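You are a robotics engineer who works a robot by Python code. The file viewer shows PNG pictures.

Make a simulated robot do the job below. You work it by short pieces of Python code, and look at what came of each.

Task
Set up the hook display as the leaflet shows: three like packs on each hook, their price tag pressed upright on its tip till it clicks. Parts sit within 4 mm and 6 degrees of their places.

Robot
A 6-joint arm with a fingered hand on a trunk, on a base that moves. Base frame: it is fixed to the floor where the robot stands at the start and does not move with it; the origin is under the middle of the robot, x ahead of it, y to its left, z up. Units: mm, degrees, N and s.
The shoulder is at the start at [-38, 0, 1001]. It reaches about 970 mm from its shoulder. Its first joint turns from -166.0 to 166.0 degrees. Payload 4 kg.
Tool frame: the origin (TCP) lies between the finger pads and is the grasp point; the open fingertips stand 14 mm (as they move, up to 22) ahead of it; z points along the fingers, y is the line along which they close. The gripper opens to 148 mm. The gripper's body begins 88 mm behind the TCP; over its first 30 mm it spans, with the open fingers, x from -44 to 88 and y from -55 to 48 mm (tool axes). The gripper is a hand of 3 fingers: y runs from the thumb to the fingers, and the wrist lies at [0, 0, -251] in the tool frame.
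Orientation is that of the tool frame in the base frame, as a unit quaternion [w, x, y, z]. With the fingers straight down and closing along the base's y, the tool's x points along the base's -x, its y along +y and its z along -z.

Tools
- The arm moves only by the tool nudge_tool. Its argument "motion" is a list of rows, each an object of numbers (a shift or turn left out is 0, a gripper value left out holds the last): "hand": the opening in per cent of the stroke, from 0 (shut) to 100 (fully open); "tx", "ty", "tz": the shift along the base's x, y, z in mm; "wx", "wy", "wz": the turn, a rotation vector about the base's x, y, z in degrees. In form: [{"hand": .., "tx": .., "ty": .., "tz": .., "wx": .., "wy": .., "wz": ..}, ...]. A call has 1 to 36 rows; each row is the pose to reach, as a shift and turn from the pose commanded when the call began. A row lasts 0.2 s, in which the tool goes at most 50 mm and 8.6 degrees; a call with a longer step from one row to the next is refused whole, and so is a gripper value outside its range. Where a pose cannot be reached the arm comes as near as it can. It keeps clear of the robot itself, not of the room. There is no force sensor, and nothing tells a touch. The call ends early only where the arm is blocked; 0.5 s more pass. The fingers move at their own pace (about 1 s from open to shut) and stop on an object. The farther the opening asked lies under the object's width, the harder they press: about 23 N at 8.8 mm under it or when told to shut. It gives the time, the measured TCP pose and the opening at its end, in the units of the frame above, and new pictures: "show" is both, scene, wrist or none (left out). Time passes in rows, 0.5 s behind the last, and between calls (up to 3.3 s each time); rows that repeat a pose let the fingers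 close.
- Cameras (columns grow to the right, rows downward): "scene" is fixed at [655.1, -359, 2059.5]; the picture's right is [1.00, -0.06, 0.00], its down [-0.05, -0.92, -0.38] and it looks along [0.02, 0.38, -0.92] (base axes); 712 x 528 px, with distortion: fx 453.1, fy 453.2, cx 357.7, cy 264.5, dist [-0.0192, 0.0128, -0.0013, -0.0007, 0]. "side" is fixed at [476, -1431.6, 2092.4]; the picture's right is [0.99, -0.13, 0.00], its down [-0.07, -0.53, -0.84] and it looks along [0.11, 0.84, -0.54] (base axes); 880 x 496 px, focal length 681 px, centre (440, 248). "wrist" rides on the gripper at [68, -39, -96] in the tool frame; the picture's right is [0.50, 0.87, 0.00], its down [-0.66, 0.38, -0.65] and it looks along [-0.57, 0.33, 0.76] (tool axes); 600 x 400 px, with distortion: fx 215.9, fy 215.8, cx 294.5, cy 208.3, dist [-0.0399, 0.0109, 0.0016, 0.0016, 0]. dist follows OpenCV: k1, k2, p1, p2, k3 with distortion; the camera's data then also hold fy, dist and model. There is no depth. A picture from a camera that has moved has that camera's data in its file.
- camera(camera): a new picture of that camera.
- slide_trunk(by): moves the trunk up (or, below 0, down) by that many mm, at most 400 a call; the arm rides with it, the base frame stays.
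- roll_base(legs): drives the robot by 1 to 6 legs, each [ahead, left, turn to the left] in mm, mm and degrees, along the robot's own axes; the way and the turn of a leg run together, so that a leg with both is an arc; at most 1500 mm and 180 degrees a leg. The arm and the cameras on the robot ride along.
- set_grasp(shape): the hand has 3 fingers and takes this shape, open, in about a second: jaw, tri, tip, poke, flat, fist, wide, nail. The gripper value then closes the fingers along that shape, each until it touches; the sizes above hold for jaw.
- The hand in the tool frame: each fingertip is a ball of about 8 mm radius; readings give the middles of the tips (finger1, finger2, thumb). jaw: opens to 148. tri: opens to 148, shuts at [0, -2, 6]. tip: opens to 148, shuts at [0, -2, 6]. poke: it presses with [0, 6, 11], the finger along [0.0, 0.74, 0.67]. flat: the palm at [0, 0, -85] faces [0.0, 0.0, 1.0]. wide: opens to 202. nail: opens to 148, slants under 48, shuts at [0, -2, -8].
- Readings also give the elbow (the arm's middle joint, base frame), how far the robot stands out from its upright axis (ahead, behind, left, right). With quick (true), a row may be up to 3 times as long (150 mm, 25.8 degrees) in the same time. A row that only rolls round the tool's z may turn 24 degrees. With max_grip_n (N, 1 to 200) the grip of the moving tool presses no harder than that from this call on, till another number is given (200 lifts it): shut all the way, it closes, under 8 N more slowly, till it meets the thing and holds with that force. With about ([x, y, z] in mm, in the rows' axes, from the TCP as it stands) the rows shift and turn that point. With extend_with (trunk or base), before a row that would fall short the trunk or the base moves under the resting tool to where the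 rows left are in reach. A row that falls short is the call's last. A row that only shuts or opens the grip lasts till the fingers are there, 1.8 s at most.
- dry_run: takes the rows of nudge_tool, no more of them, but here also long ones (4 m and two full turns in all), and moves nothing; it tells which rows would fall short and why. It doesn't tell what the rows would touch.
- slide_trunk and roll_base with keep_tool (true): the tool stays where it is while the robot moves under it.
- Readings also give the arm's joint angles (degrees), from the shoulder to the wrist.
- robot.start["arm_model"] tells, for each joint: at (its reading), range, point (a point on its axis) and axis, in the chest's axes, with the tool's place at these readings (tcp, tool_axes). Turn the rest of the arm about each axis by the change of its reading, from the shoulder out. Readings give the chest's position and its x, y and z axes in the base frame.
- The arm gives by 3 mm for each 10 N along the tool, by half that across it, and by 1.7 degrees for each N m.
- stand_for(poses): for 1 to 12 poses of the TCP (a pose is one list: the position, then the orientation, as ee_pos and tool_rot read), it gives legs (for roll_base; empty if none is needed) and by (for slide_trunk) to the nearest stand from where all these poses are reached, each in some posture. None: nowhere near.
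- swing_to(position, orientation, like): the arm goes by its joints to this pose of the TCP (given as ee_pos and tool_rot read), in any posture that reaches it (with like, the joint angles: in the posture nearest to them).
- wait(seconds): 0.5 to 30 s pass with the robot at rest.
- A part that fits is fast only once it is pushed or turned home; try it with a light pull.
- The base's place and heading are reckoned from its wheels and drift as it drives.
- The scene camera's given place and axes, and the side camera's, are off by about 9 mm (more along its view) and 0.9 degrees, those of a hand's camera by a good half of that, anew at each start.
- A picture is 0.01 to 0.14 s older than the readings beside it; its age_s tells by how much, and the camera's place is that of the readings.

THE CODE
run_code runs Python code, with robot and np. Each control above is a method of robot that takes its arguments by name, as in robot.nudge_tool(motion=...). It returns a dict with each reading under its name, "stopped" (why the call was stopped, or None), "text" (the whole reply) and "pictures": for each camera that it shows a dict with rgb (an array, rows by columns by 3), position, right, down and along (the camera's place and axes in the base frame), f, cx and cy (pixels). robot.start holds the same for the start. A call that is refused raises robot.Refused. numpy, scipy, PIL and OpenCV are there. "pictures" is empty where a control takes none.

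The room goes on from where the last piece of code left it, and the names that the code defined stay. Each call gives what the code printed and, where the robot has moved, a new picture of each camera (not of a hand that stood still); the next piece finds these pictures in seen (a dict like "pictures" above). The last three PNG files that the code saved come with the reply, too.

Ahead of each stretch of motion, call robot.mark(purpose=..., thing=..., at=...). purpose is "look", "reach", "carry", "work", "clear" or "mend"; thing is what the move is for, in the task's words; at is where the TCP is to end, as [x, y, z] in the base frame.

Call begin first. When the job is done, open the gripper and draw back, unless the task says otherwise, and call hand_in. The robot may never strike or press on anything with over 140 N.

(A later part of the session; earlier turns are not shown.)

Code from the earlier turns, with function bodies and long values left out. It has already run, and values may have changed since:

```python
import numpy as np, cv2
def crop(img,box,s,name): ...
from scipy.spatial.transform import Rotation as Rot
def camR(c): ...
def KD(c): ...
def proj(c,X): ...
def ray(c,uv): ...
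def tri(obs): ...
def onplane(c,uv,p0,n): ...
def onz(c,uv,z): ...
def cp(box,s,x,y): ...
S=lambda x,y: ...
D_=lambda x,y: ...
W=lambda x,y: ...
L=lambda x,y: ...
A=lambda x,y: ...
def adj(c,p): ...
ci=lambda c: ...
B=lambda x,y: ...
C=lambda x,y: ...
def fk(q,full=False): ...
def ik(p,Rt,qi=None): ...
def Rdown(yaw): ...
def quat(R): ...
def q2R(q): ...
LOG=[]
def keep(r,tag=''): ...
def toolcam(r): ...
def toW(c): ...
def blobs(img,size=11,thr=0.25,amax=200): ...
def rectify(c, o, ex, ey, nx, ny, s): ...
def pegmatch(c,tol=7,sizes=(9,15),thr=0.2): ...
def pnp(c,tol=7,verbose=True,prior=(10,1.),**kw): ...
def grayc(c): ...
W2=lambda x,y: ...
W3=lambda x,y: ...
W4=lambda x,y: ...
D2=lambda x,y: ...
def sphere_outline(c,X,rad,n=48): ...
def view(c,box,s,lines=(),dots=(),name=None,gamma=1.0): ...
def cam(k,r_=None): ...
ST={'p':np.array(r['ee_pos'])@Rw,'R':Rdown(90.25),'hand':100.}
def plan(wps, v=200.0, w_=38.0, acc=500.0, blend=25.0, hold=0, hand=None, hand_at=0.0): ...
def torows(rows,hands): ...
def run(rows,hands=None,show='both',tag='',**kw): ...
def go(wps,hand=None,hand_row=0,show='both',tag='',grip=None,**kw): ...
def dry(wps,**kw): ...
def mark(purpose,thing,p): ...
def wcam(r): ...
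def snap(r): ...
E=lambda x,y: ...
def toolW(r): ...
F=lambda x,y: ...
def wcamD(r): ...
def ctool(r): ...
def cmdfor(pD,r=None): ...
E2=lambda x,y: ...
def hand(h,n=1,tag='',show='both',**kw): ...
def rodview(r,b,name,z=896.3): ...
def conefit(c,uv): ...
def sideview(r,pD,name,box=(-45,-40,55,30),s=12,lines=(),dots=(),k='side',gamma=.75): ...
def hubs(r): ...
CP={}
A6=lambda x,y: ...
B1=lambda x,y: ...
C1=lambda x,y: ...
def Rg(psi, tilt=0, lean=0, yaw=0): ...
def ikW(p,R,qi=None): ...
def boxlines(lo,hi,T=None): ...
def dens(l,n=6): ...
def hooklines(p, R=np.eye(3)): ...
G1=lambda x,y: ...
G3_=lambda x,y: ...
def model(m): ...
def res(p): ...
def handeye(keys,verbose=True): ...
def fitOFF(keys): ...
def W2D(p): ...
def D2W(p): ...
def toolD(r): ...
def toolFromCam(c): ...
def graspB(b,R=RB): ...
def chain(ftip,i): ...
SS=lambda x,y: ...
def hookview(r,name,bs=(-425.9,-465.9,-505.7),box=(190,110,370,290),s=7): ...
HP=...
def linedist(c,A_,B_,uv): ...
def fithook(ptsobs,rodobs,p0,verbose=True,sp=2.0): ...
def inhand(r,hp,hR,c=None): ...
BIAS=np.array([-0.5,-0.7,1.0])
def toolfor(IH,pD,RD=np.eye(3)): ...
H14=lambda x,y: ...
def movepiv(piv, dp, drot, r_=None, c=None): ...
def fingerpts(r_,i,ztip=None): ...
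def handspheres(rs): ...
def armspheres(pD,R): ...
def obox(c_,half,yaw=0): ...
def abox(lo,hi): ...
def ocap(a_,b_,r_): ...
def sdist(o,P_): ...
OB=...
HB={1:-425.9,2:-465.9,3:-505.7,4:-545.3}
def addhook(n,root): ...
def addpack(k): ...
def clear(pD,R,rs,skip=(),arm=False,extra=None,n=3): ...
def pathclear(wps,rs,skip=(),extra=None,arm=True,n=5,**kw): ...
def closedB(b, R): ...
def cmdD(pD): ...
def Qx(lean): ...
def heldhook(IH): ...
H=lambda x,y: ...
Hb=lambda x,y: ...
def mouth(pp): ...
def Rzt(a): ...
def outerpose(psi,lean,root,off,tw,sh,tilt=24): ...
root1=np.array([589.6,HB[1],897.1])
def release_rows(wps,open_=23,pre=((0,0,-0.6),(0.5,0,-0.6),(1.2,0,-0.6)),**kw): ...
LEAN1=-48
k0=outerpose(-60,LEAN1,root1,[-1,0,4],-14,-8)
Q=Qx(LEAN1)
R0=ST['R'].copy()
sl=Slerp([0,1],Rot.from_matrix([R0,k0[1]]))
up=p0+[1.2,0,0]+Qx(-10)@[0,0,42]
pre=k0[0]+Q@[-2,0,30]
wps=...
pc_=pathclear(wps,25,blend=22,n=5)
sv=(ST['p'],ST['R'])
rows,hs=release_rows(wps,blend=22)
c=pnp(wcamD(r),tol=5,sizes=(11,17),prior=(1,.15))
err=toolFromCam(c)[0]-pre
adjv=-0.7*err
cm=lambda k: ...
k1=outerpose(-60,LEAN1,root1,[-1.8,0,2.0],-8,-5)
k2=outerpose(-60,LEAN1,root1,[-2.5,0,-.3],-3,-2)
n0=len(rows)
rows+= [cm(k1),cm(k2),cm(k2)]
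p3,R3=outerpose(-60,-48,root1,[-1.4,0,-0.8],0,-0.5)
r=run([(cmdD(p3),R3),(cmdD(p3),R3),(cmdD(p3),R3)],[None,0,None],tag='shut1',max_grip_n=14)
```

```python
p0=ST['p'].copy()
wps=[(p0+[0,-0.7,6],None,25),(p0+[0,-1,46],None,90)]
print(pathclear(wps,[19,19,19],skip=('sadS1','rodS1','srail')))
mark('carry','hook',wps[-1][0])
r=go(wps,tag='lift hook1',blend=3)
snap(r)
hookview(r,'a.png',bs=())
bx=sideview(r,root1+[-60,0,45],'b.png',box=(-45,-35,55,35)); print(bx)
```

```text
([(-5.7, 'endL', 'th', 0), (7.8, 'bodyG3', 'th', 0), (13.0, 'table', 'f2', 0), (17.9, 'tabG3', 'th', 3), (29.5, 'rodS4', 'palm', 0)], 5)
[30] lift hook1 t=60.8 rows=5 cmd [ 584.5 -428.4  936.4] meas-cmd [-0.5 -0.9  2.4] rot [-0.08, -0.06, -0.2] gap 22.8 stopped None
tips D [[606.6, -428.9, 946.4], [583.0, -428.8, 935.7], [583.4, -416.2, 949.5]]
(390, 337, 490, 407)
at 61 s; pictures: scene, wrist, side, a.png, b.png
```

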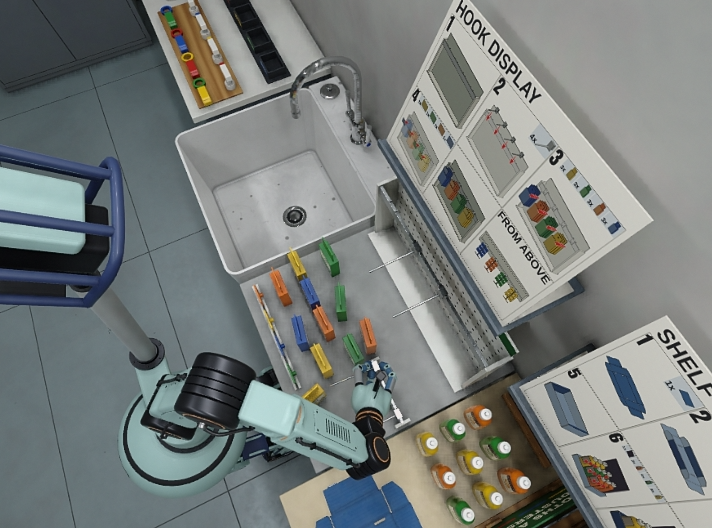

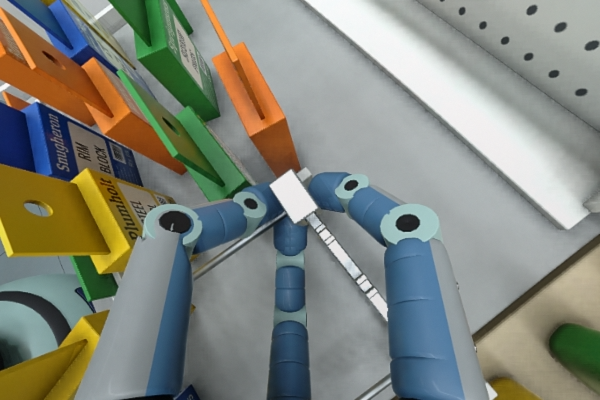

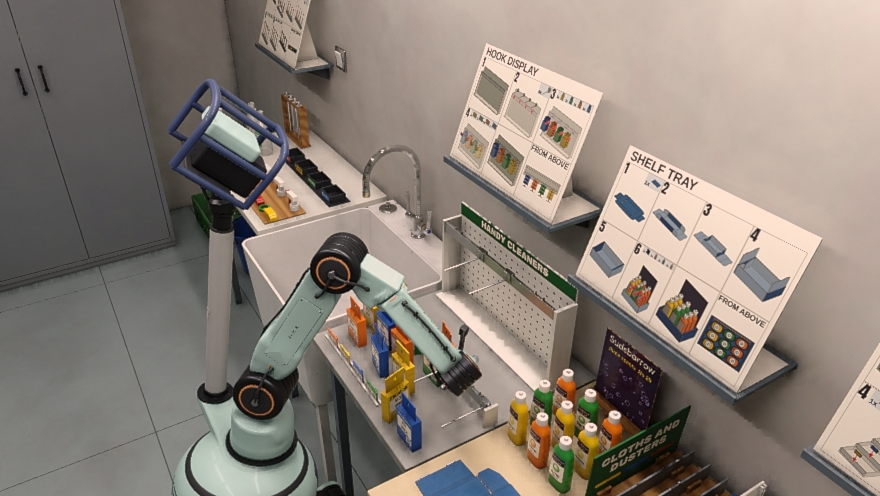

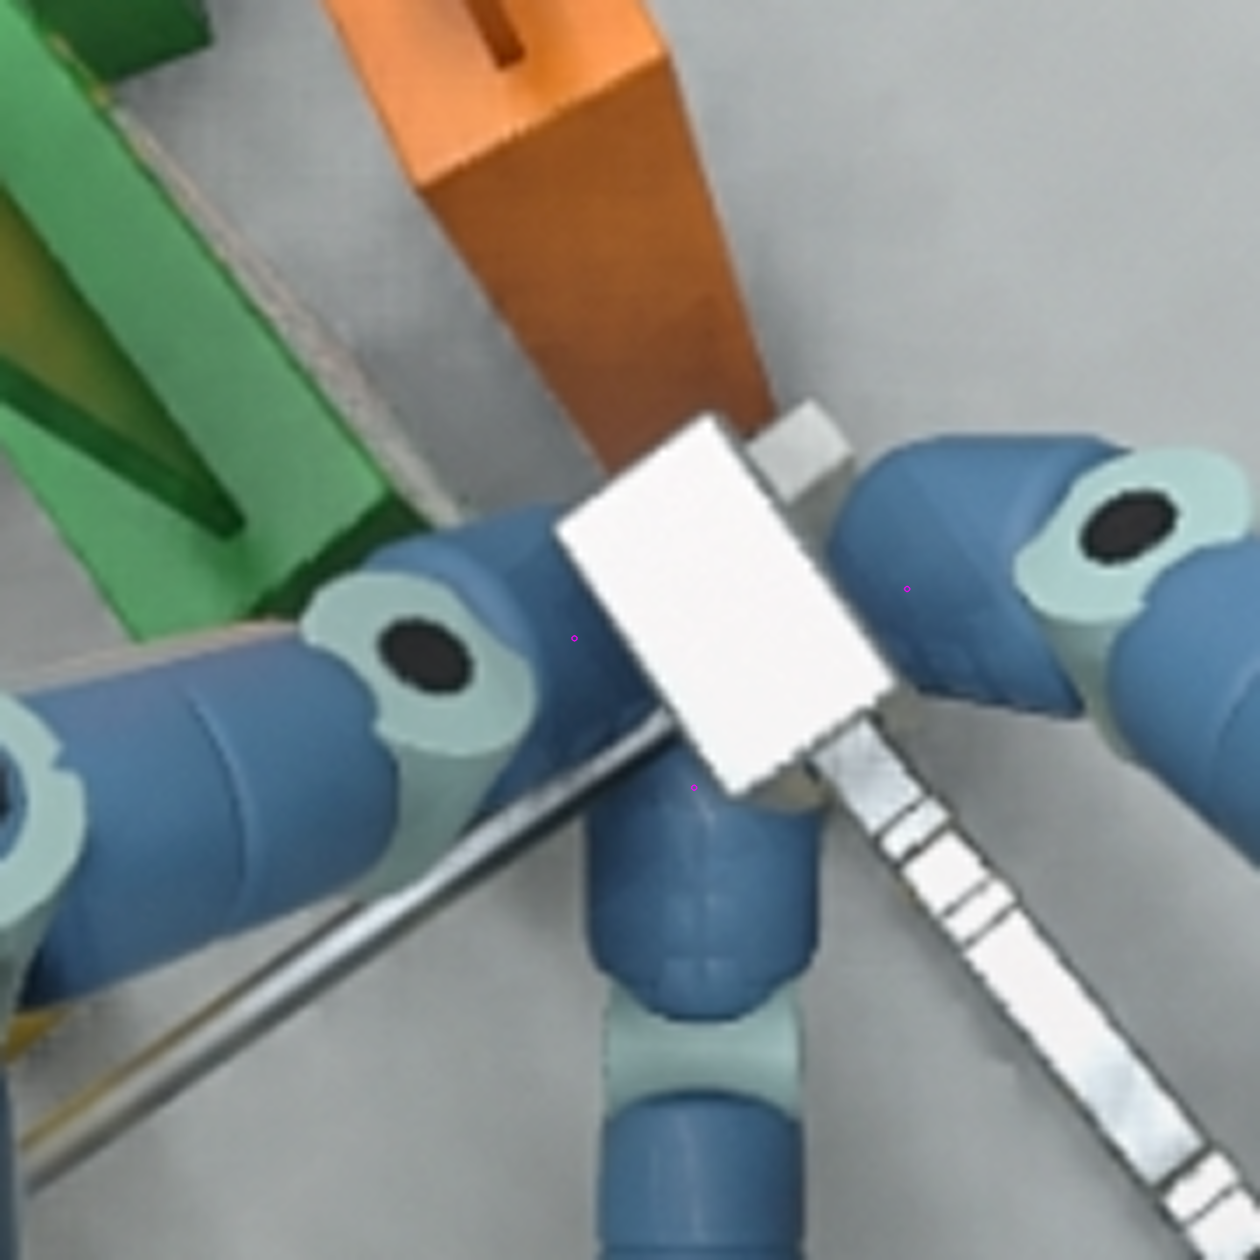

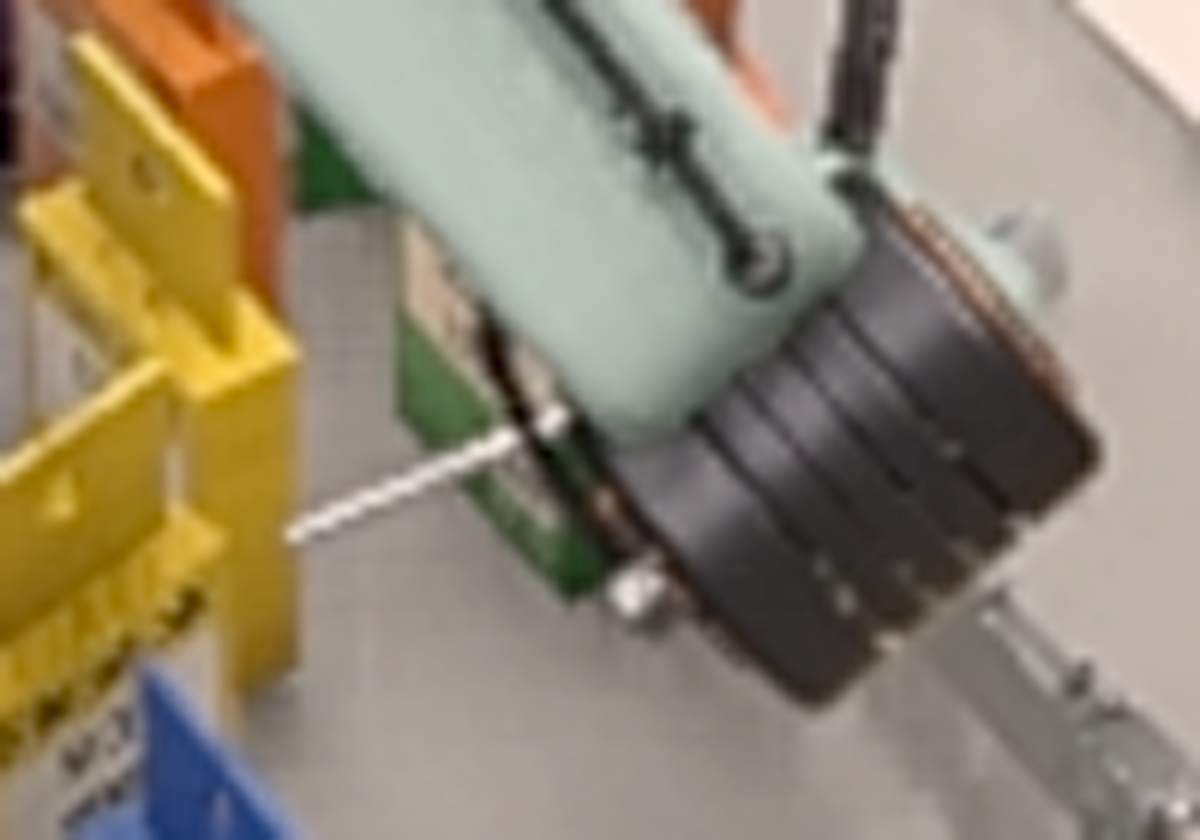

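```python
r=LOG[30]; c=wcamD(r); cs=cam('side',r); B=(190,110)
pts=[(c,'tfl',cp(B,7,555,527),.4),(c,'tbl',cp(B,7,712,413),.4),(c,'tbr',cp(B,7,897,683),.4),(c,'tfr',cp(B,7,733,797),.4),(cs,'tip',cp(bx,12,290,537),.5)]
rods=[(c,[cp(B,7,640,743),cp(B,7,400,907),cp(B,7,40,1165)],.5)]
hp,hR=fithook(pts,rods,root1+[-1,0,47])
IH=inhand(r,hp,hR); print(IH[0])
OB.pop('sadS1'); OB.pop('rodS1')
RDh=Rot.from_euler('y',-1,degrees=True).as_matrix()
pT,RT_=toolfor(IH,[778.8,-126,1133],RDh)
print(pT,RT_, 'tool z',RT_[:,2])
print(clear(W2D(pT)+BIAS,RT_,[19]*3,arm=True,n=6))
print(clear(W2D(pT)+BIAS+[0,0,-36.5],RT_,[19]*3,arm=True,n=6))
print(armspheres(W2D(pT),RT_)[3:])
print(r['joints'] if 'joints' in r else [k for k in r.keys()])
```

```text
hook [ 588.7 -424.8  942. ] rot [ 0.2 -4.2 -4.1] sd [0.4 0.4 0.8 0.9 1.  0.4] res [-0.  -1.6 -1.5  0.2  0.2  0.5  0.5 -0.1  0.1 -0.   0.2  0.9 -0.5]
[0.  0.3 2.9]
[ 773.  -128.7 1128.9] [[ 0.8  0.5  0.3]
 [ 0.1 -0.7  0.7]
 [ 0.6 -0.5 -0.6]] tool z [ 0.3  0.7 -0.6]
[(4.3, 'rail', 'f2'), (10.1, 'shelf', 'wrist'), (15.5, 'panel', 'f1'), (22.3, 'leaflet', 'wrist'), (44.2, 'sideL', 'th'), (53.0, 'sadD2', 'f2')]
[(0.0, 'rail', 'f1'), (14.2, 'panel', 'f1'), (21.1, 'shelf', 'wrist'), (26.3, 'sadD2', 'palm'), (29.8, 'rodD2', 'palm'), (39.9, 'sideL', 'th')]
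(array([-2.2, 16.2,  0. , 73.5, 50.5, 62. , 52.3]), np.float64(6.575159805888729e-13))
['stopped', 'text', 'clock', 'ee_pos', 'tool_rot', 'finger_gap', 'shape', 'fingertips', 'joint angles', 'elbow', "joints allow a turn about the tool's z of", 'trunk travel left (down, up)', 'robot x, y, heading', 'stands out', 'chest position', 'chest axes', 'pictures', 'cmd', 'tag']
at 61 s; pictures: none, as the robot has not moved
```

```python
p0=ST['p'].copy()
wps=[(p0+[4,-6,95],None),(np.array([635,-290,1150.]),RT_),(pT+[-35,-8,10],RT_),(pT+[0,0,1],RT_,70)]
print(pathclear(wps,[19]*3,skip=('endL',),extra=heldhook(IH),n=8,blend=40))
print(dry(wps,blend=40))
```

```text
([(4.5, 'rail', 'f2', 15), (7.4, 'srail', 'f2', 0), (9.6, 'bodyG3', 'th', 0), (10.1, 'shelf', 'wrist', 15), (15.7, 'panel', 'f1', 15), (15.8, 'rodD3', 'f1', 5), (18.3, 'tabG3', 'th', 0), (22.0, 'leaflet', 'wrist', 15)], 16)
every row is in reach
fingertips at the last pose, as now bent (base frame): [[780.0, 194.0, 1132.0], [758.0, 182.0, 1122.0], [753.0, 194.0, 1136.0]]
at 61 s; pictures: scene, wrist, side
```

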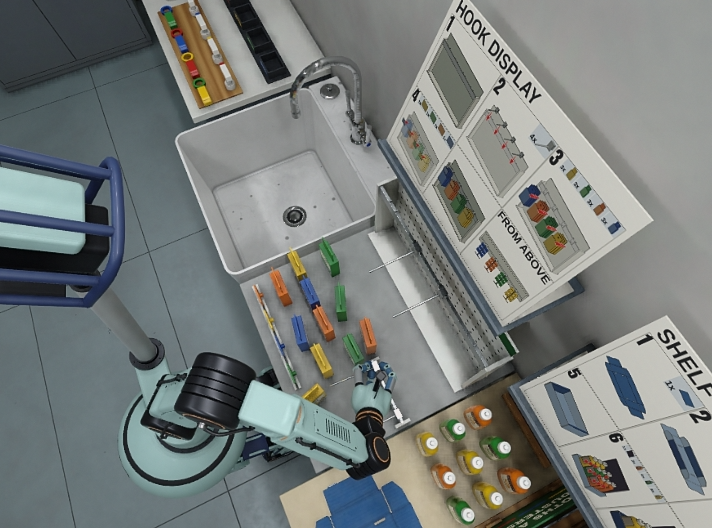

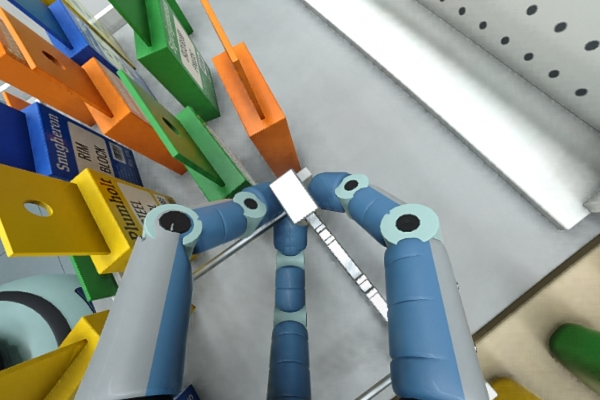

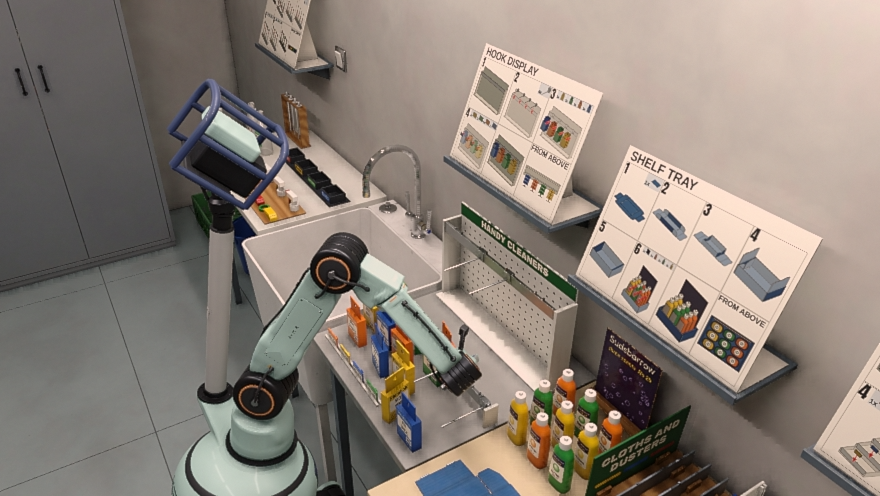

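```python
wps=[(p0+[2,-6,95],None),(np.array([622,-295,1150.]),RT_),(pT+[-35,-8,10],RT_),(pT+[0,0,1],RT_,60)]
mark('carry','hook',wps[-1][0])
r=go(wps,tag='hook1 above slot1',blend=40); snap(r)
c=pnp(wcamD(r),tol=5,sizes=(9,15,21),prior=(1,.2))
p,Rt=toolFromCam(c); hp=p+Rt@IH[0]; hR=Rt@IH[1]; print(hp,np.degrees(Rot.from_matrix(hR).as_rotvec()))
rail=[dens([[783,b_,1115.5] for b_ in (-60,-200)]),dens([[789,b_,1115.5] for b_ in (-60,-200)])]+[dens([[783,b_,1115.5],[789,b_,1115.5]]) for b_ in (-112.5,-139.5)]
view(c,(190,110,370,290),7,[proj(c,l) for l in rail],[proj(c,hp+hR@HP[k])[0] for k in HP],name='a.png',gamma=.9)
bx=sideview(r,hp+[-60,0,0],'b.png',box=(-45,-35,55,35),dots=[hp+hR@HP['tip']]); print(bx)
```

```text
[31] hook1 above slot1 t=64.7 rows=17 cmd [ 773.  -128.7 1129.9] meas-cmd [ 0.6 -1.5  0.2] rot [0.25, 0.18, -0.07] gap 22.0 stopped None
pnp n 15 / 18 rms 0.19 d [0.4, 0.84, -0.4, -0.04, -0.04, -0.1] sd [0.19, 0.2, 0.11, 0.05, 0.06, 0.03]
[ 779.3 -125.3 1133.5] [ 0.1 -0.9 -0.2]
(393, 196, 493, 266)
at 65 s; pictures: scene, wrist, side, a.png, b.png
```

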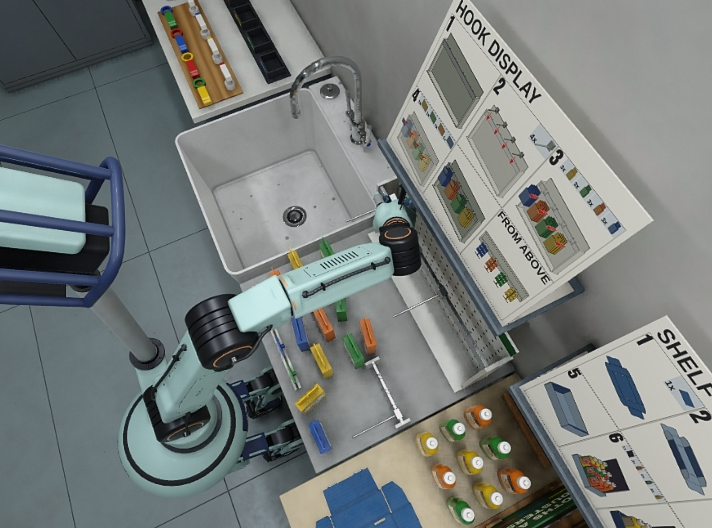

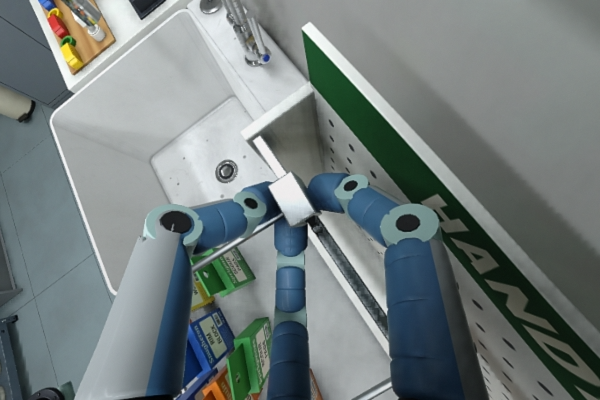

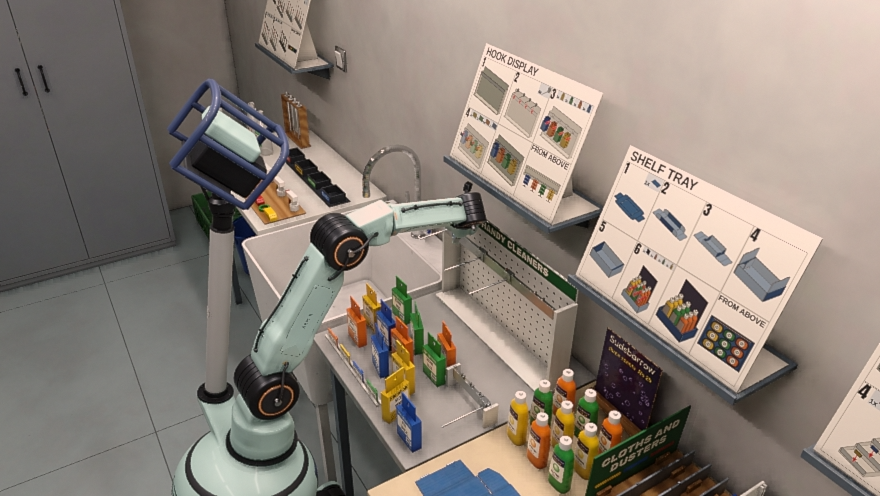

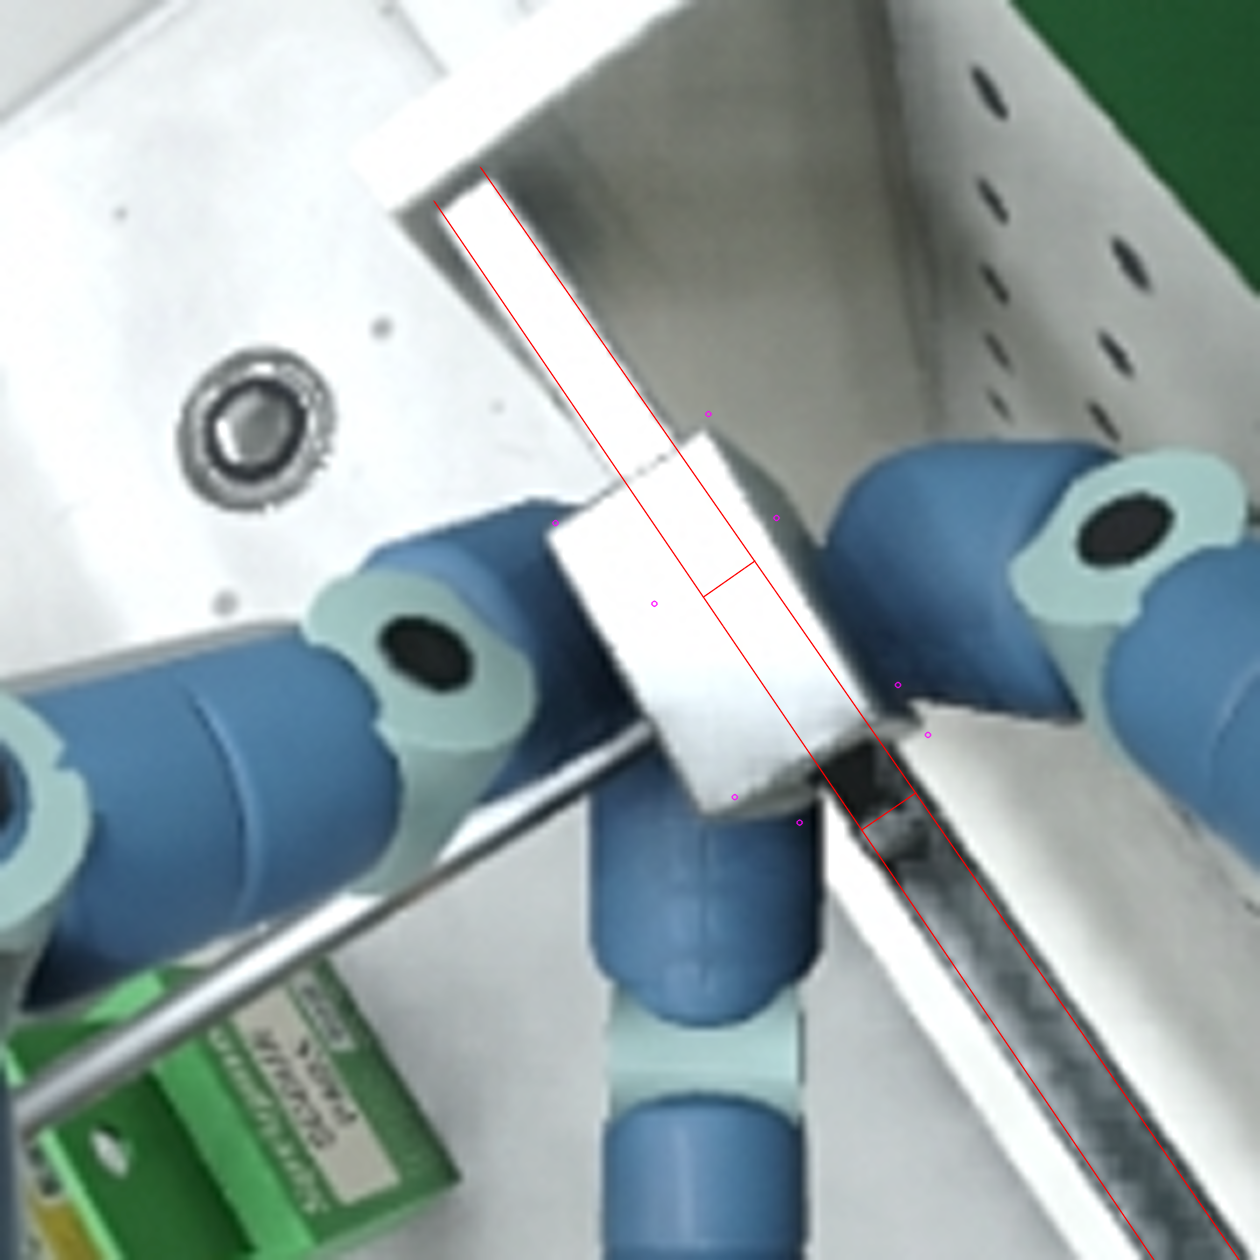

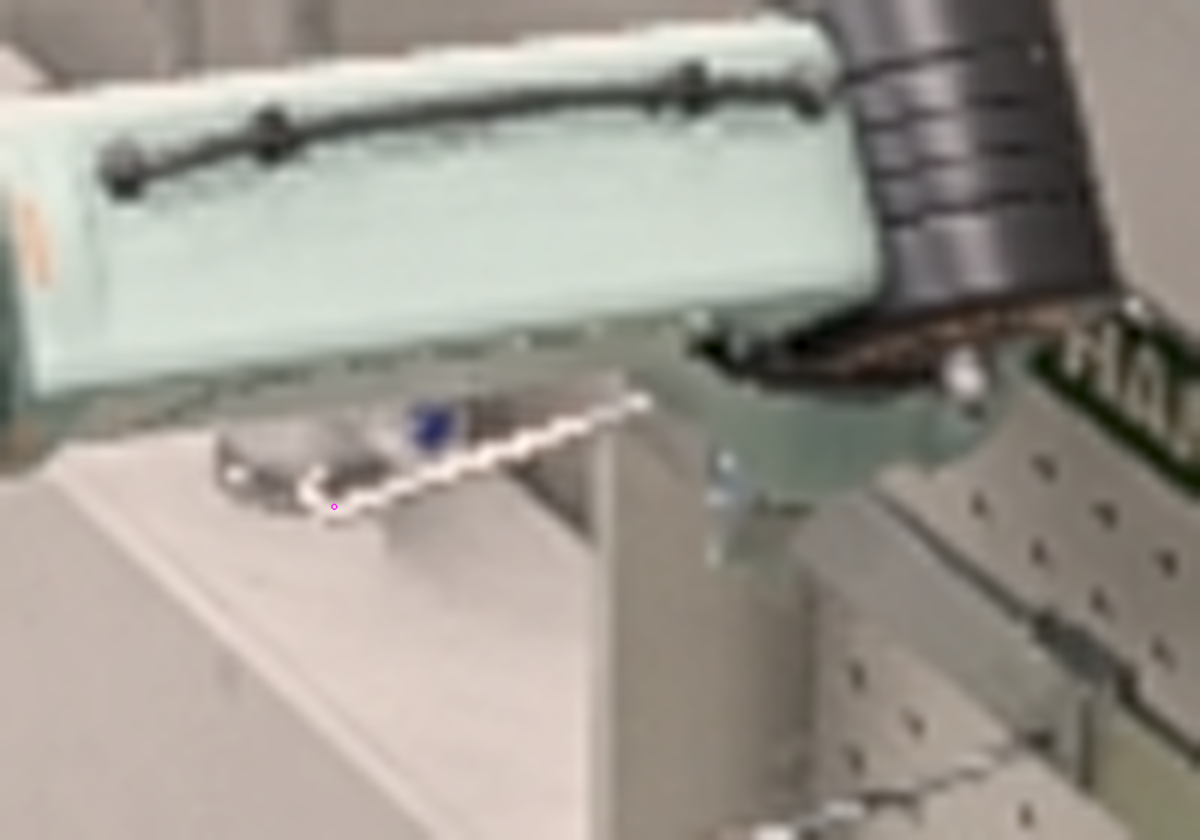

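```python
r=LOG[31]; cs=cam('side',r); csc=cam('scene',r)
pts=[(c,'tfl',cp(B,7,547,538),.4),(c,'tbl',cp(B,7,705,429),.4),(c,'tbr',cp(B,7,874,730),.4),(c,'tfr',cp(B,7,706,817),.4)]
rods=[(c,[cp(B,7,630,748),cp(B,7,350,925),cp(B,7,40,1110)],.5),(cs,[cp(bx,12,345,512),cp(bx,12,490,460),cp(bx,12,635,404)],.5)]
hp,hR=fithook(pts,rods,hp)
IH=inhand(r,hp,hR,c); print(IH[0])
view(c,(260,180,340,250),16,[],[proj(c,hp+hR@HP[k])[0] for k in HP],name='a.png',gamma=.8)
bx2=sideview(r,hp+[-60,0,0],'b.png',box=(-45,-35,55,35),dots=[hp+hR@HP['tip']],k='scene',lines=[np.array([hp+hR@HP['tip']*.5,hp])]); print(bx2)
```

```text
hook [ 779.2 -125.7 1134. ] rot [ 0.7 -5.3 -4.6] sd [0.4 0.4 1.  0.9 1.1 0.4] res [ 0.  -1.3 -0.1  1.2  0.3 -1.9 -0.2  3.   0.3 -1.   0.3 -0.2  0.2  1.1]
[0.1 0.3 2.3]
(324, 177, 424, 247)
at 65 s; pictures: a.png, b.png
```

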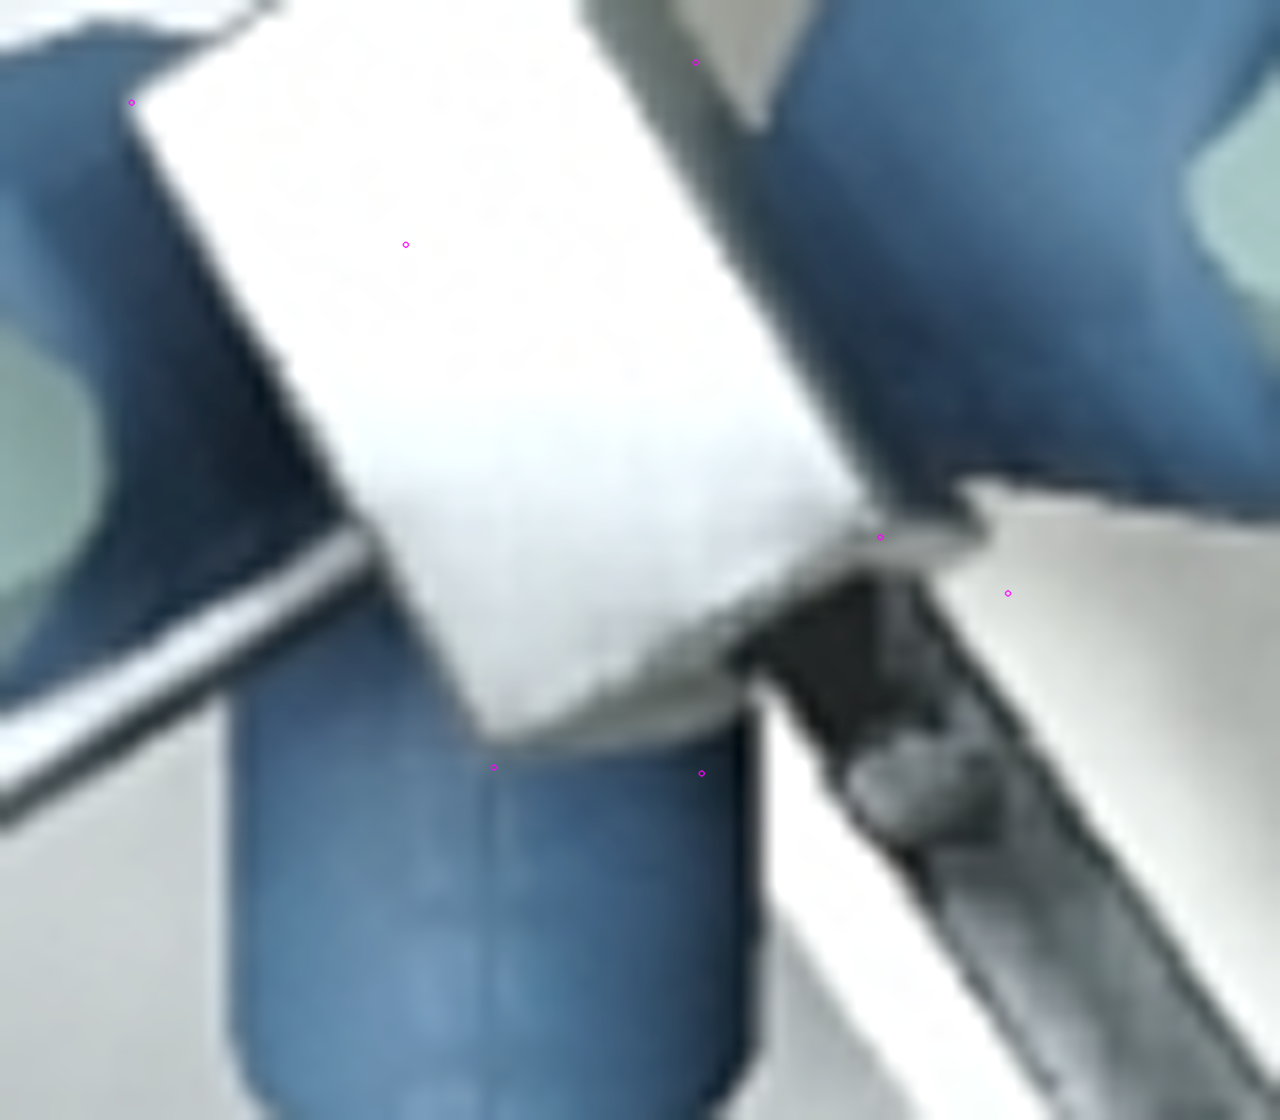

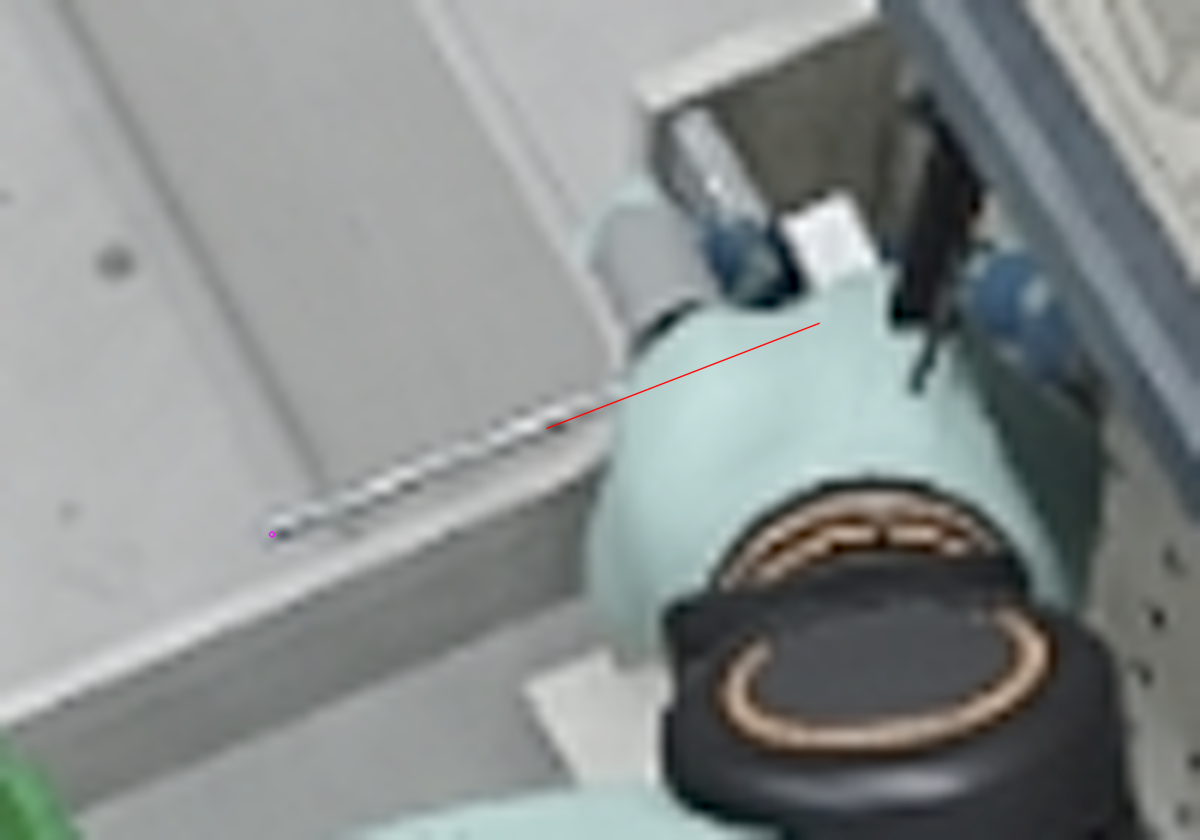

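```python
B2=(260,180)
pts=[(c,'tfl',cp(B,7,547,538),.4),(c,'tbl',cp(B,7,705,429),.4),(c,'tbr',cp(B2,16,872,518),.4),(c,'tfr',cp(B2,16,488,742),.4),(c,'bbr',cp(B2,16,990,535),.8),(csc,'tip',cp(bx2,12,268,532),.5)]
hp,hR=fithook(pts,rods,np.array([779.3,-125.3,1133.5]))
IH=inhand(r,hp,hR,c); print(IH[0])
view(c,(255,160,335,240),15,[],[proj(c,hp+hR@HP[k])[0] for k in HP],name='a.png',gamma=.8)
print('mouth',hp+hR@[6.65,0,-7.8])
```

```text
hook [ 778.9 -125.2 1132.8] rot [ 0.  -4.4 -4.3] sd [0.3 0.3 0.7 0.8 0.7 0.3] res [ 0.1 -2.4 -0.7  0.4  0.1 -0.2  0.4  0.7  0.3  4.4  0.3  0.4 -0.3 -1.2  0.4 -0.4  0.2  1.4]
[-0.8  0.5  3.3]
mouth [ 786.1 -125.8 1125.5]
at 65 s; pictures: a.png
```

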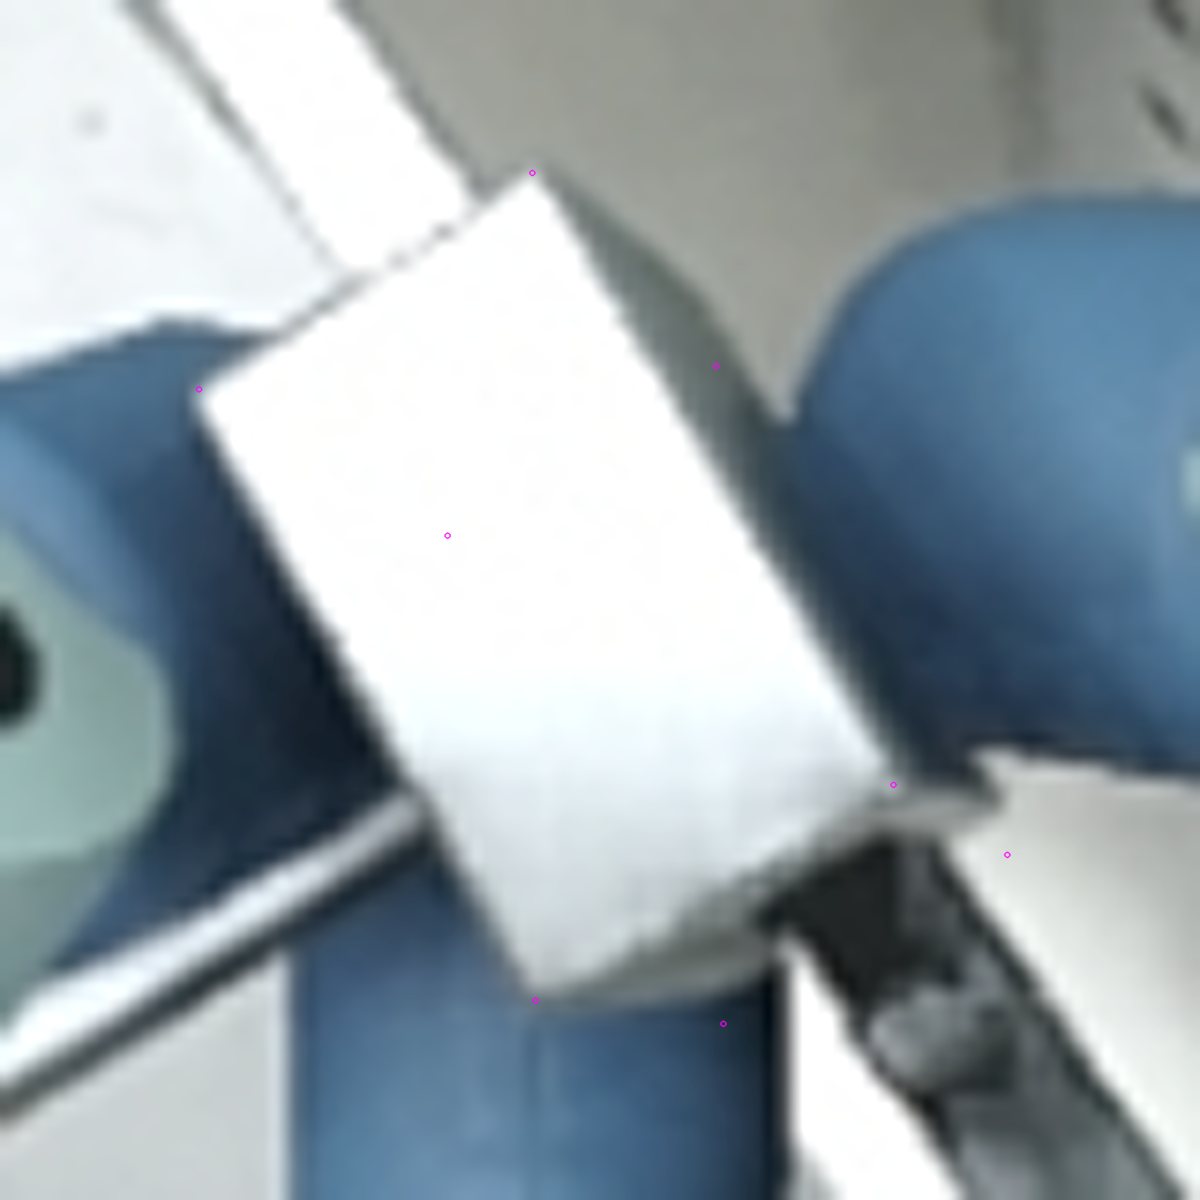

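```python
view(LOG[25]['pictures']['wrist'],(250,160,340,250),14,name='a.png',gamma=.8)
view(LOG[26]['pictures']['wrist'],(250,160,340,250),14,name='b.png',gamma=.8)
print(LOG[25]['cmd'][0],LOG[26]['cmd'][0],LOG[15]['cmd'][0],LOG[17]['cmd'][0])
```

```text
[ 774.1 -247.7 1126.6] [ 774.4 -247.5 1090.6] [ 773.4 -365.9 1136.7] [ 775.1 -366.4 1091.2]
at 65 s; pictures: a.png, b.png
```

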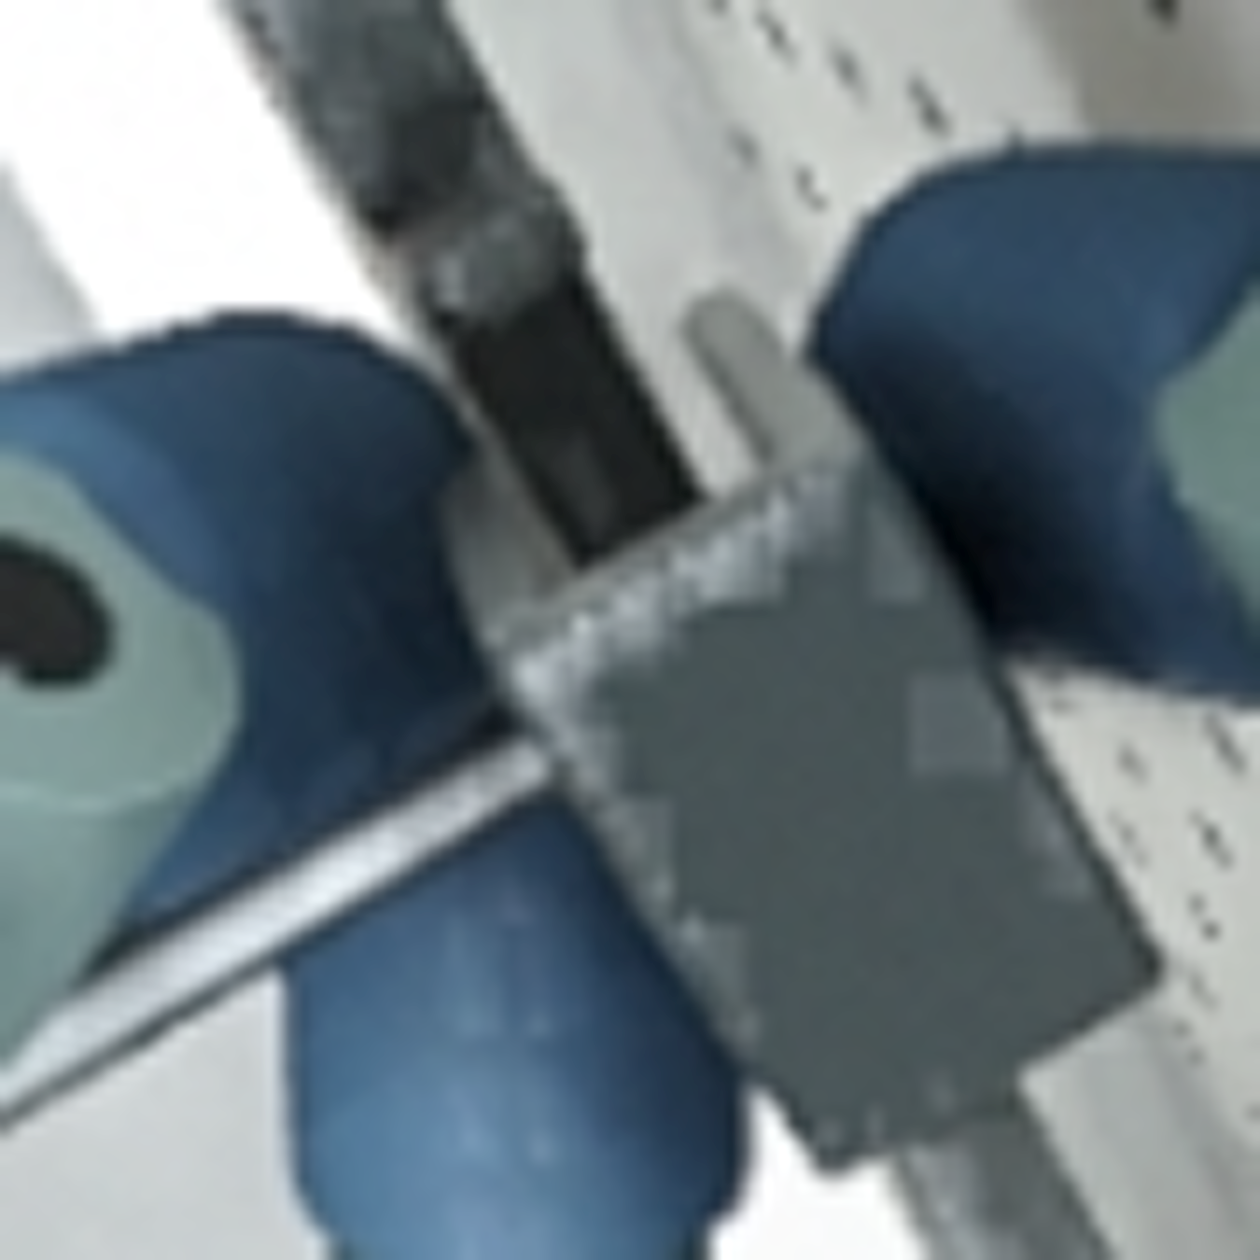

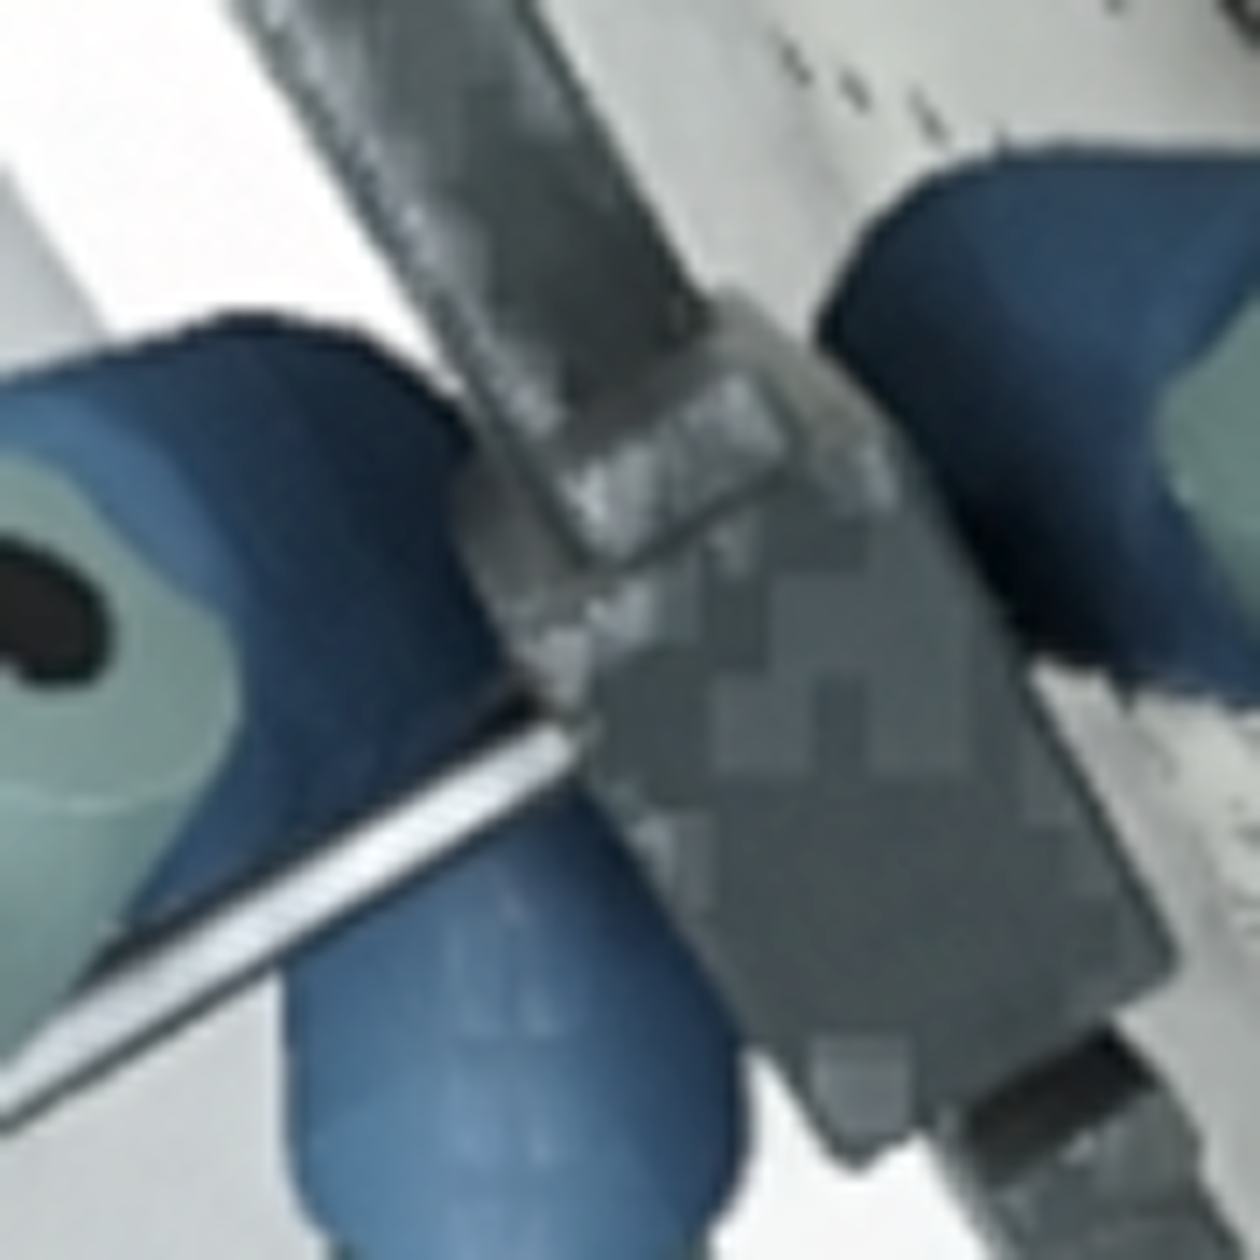

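```python
m=hp+hR@[6.65,0,-7.8]
for dr in ([0,0,0],[0,0,4.3],[0,2,3],[0,3.4,4.3]):
    for dz in (0,-7,-20,-36):
        pn,Rn=movepiv(m,np.array([786.3,-126,m[2]+dz])-m,dr,c=c)
        print(dr,dz,[x for x in clear(W2D(pn)+BIAS,Rn,[19]*3,arm=True,n=6) if x[1] in('shelf','leaflet','panel')])
print(OB['shelf'],OB['leaflet'])
bx=sideview(r,[740,-300,1300],'b.png',box=(-60,-50,60,40),s=10,lines=[dens([[757,-88,1318],[757,-520,1318]]),dens([[757,-88,1340],[757,-520,1340]])])
bx=sideview(r,[740,-300,1300],'a.png',box=(-60,-50,60,40),s=10,lines=[dens([[757,-88,1318],[757,-520,1318]]),dens([[757,-88,1340],[757,-520,1340]])],k='scene')
```

```text
[0, 0, 0] 0 [(9.8, 'shelf', 'wrist'), (15.5, 'panel', 'f1'), (21.8, 'leaflet', 'wrist')]
[0, 0, 0] -7 [(10.3, 'shelf', 'wrist'), (14.1, 'panel', 'f1'), (24.3, 'leaflet', 'wrist')]
[0, 0, 0] -20 [(13.2, 'shelf', 'wrist'), (13.9, 'panel', 'f1'), (30.3, 'leaflet', 'wrist')]
[0, 0, 0] -36 [(13.9, 'panel', 'f1'), (20.1, 'shelf', 'wrist'), (39.7, 'leaflet', 'wrist')]
[0, 0, 4.3] 0 [(-3.4, 'shelf', 'wrist'), (9.6, 'leaflet', 'wrist'), (12.8, 'panel', 'f1')]
[0, 0, 4.3] -7 [(-2.8, 'shelf', 'wrist'), (11.1, 'panel', 'f1'), (12.6, 'leaflet', 'wrist')]
[0, 0, 4.3] -20 [(1.2, 'shelf', 'wrist'), (10.9, 'panel', 'f1'), (19.8, 'leaflet', 'wrist')]
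[0, 0, 4.3] -36 [(9.8, 'shelf', 'wrist'), (10.9, 'panel', 'f1'), (30.7, 'leaflet', 'wrist')]
[0, 2, 3] 0 [(-5.0, 'shelf', 'wrist'), (7.1, 'leaflet', 'wrist'), (11.9, 'panel', 'f1')]
[0, 2, 3] -7 [(-4.7, 'shelf', 'wrist'), (10.0, 'leaflet', 'wrist'), (10.3, 'panel', 'f1')]
[0, 2, 3] -20 [(-1.4, 'shelf', 'wrist'), (10.2, 'panel', 'f1'), (17.0, 'leaflet', 'wrist')]
[0, 2, 3] -36 [(6.9, 'shelf', 'wrist'), (10.2, 'panel', 'f1'), (27.7, 'leaflet', 'wrist')]
[0, 3.4, 4.3] 0 [(-13.0, 'shelf', 'wrist'), (-0.8, 'leaflet', 'wrist'), (9.8, 'panel', 'f1')]
[0, 3.4, 4.3] -7 [(-12.9, 'shelf', 'wrist'), (2.3, 'leaflet', 'wrist'), (8.2, 'panel', 'f1')]
[0, 3.4, 4.3] -20 [(-9.2, 'shelf', 'wrist'), (8.2, 'panel', 'f1'), (10.0, 'leaflet', 'wrist')]
[0, 3.4, 4.3] -36 [(0.0, 'shelf', 'wrist'), (8.2, 'panel', 'f1'), (21.6, 'leaflet', 'wrist')]
('b', array([ 838.5, -304. , 1329. ]), array([ 81.5, 216. ,  11. ]), array([[1., 0., 0.],
       [0., 1., 0.],
       [0., 0., 1.]])) ('b', array([ 818., -304., 1482.]), array([  3., 214., 152.]), array([[ 0.9,  0. ,  0.3],
       [ 0. ,  1. ,  0. ],
       [-0.3,  0. ,  0.9]]))
at 65 s; pictures: b.png, a.png
```

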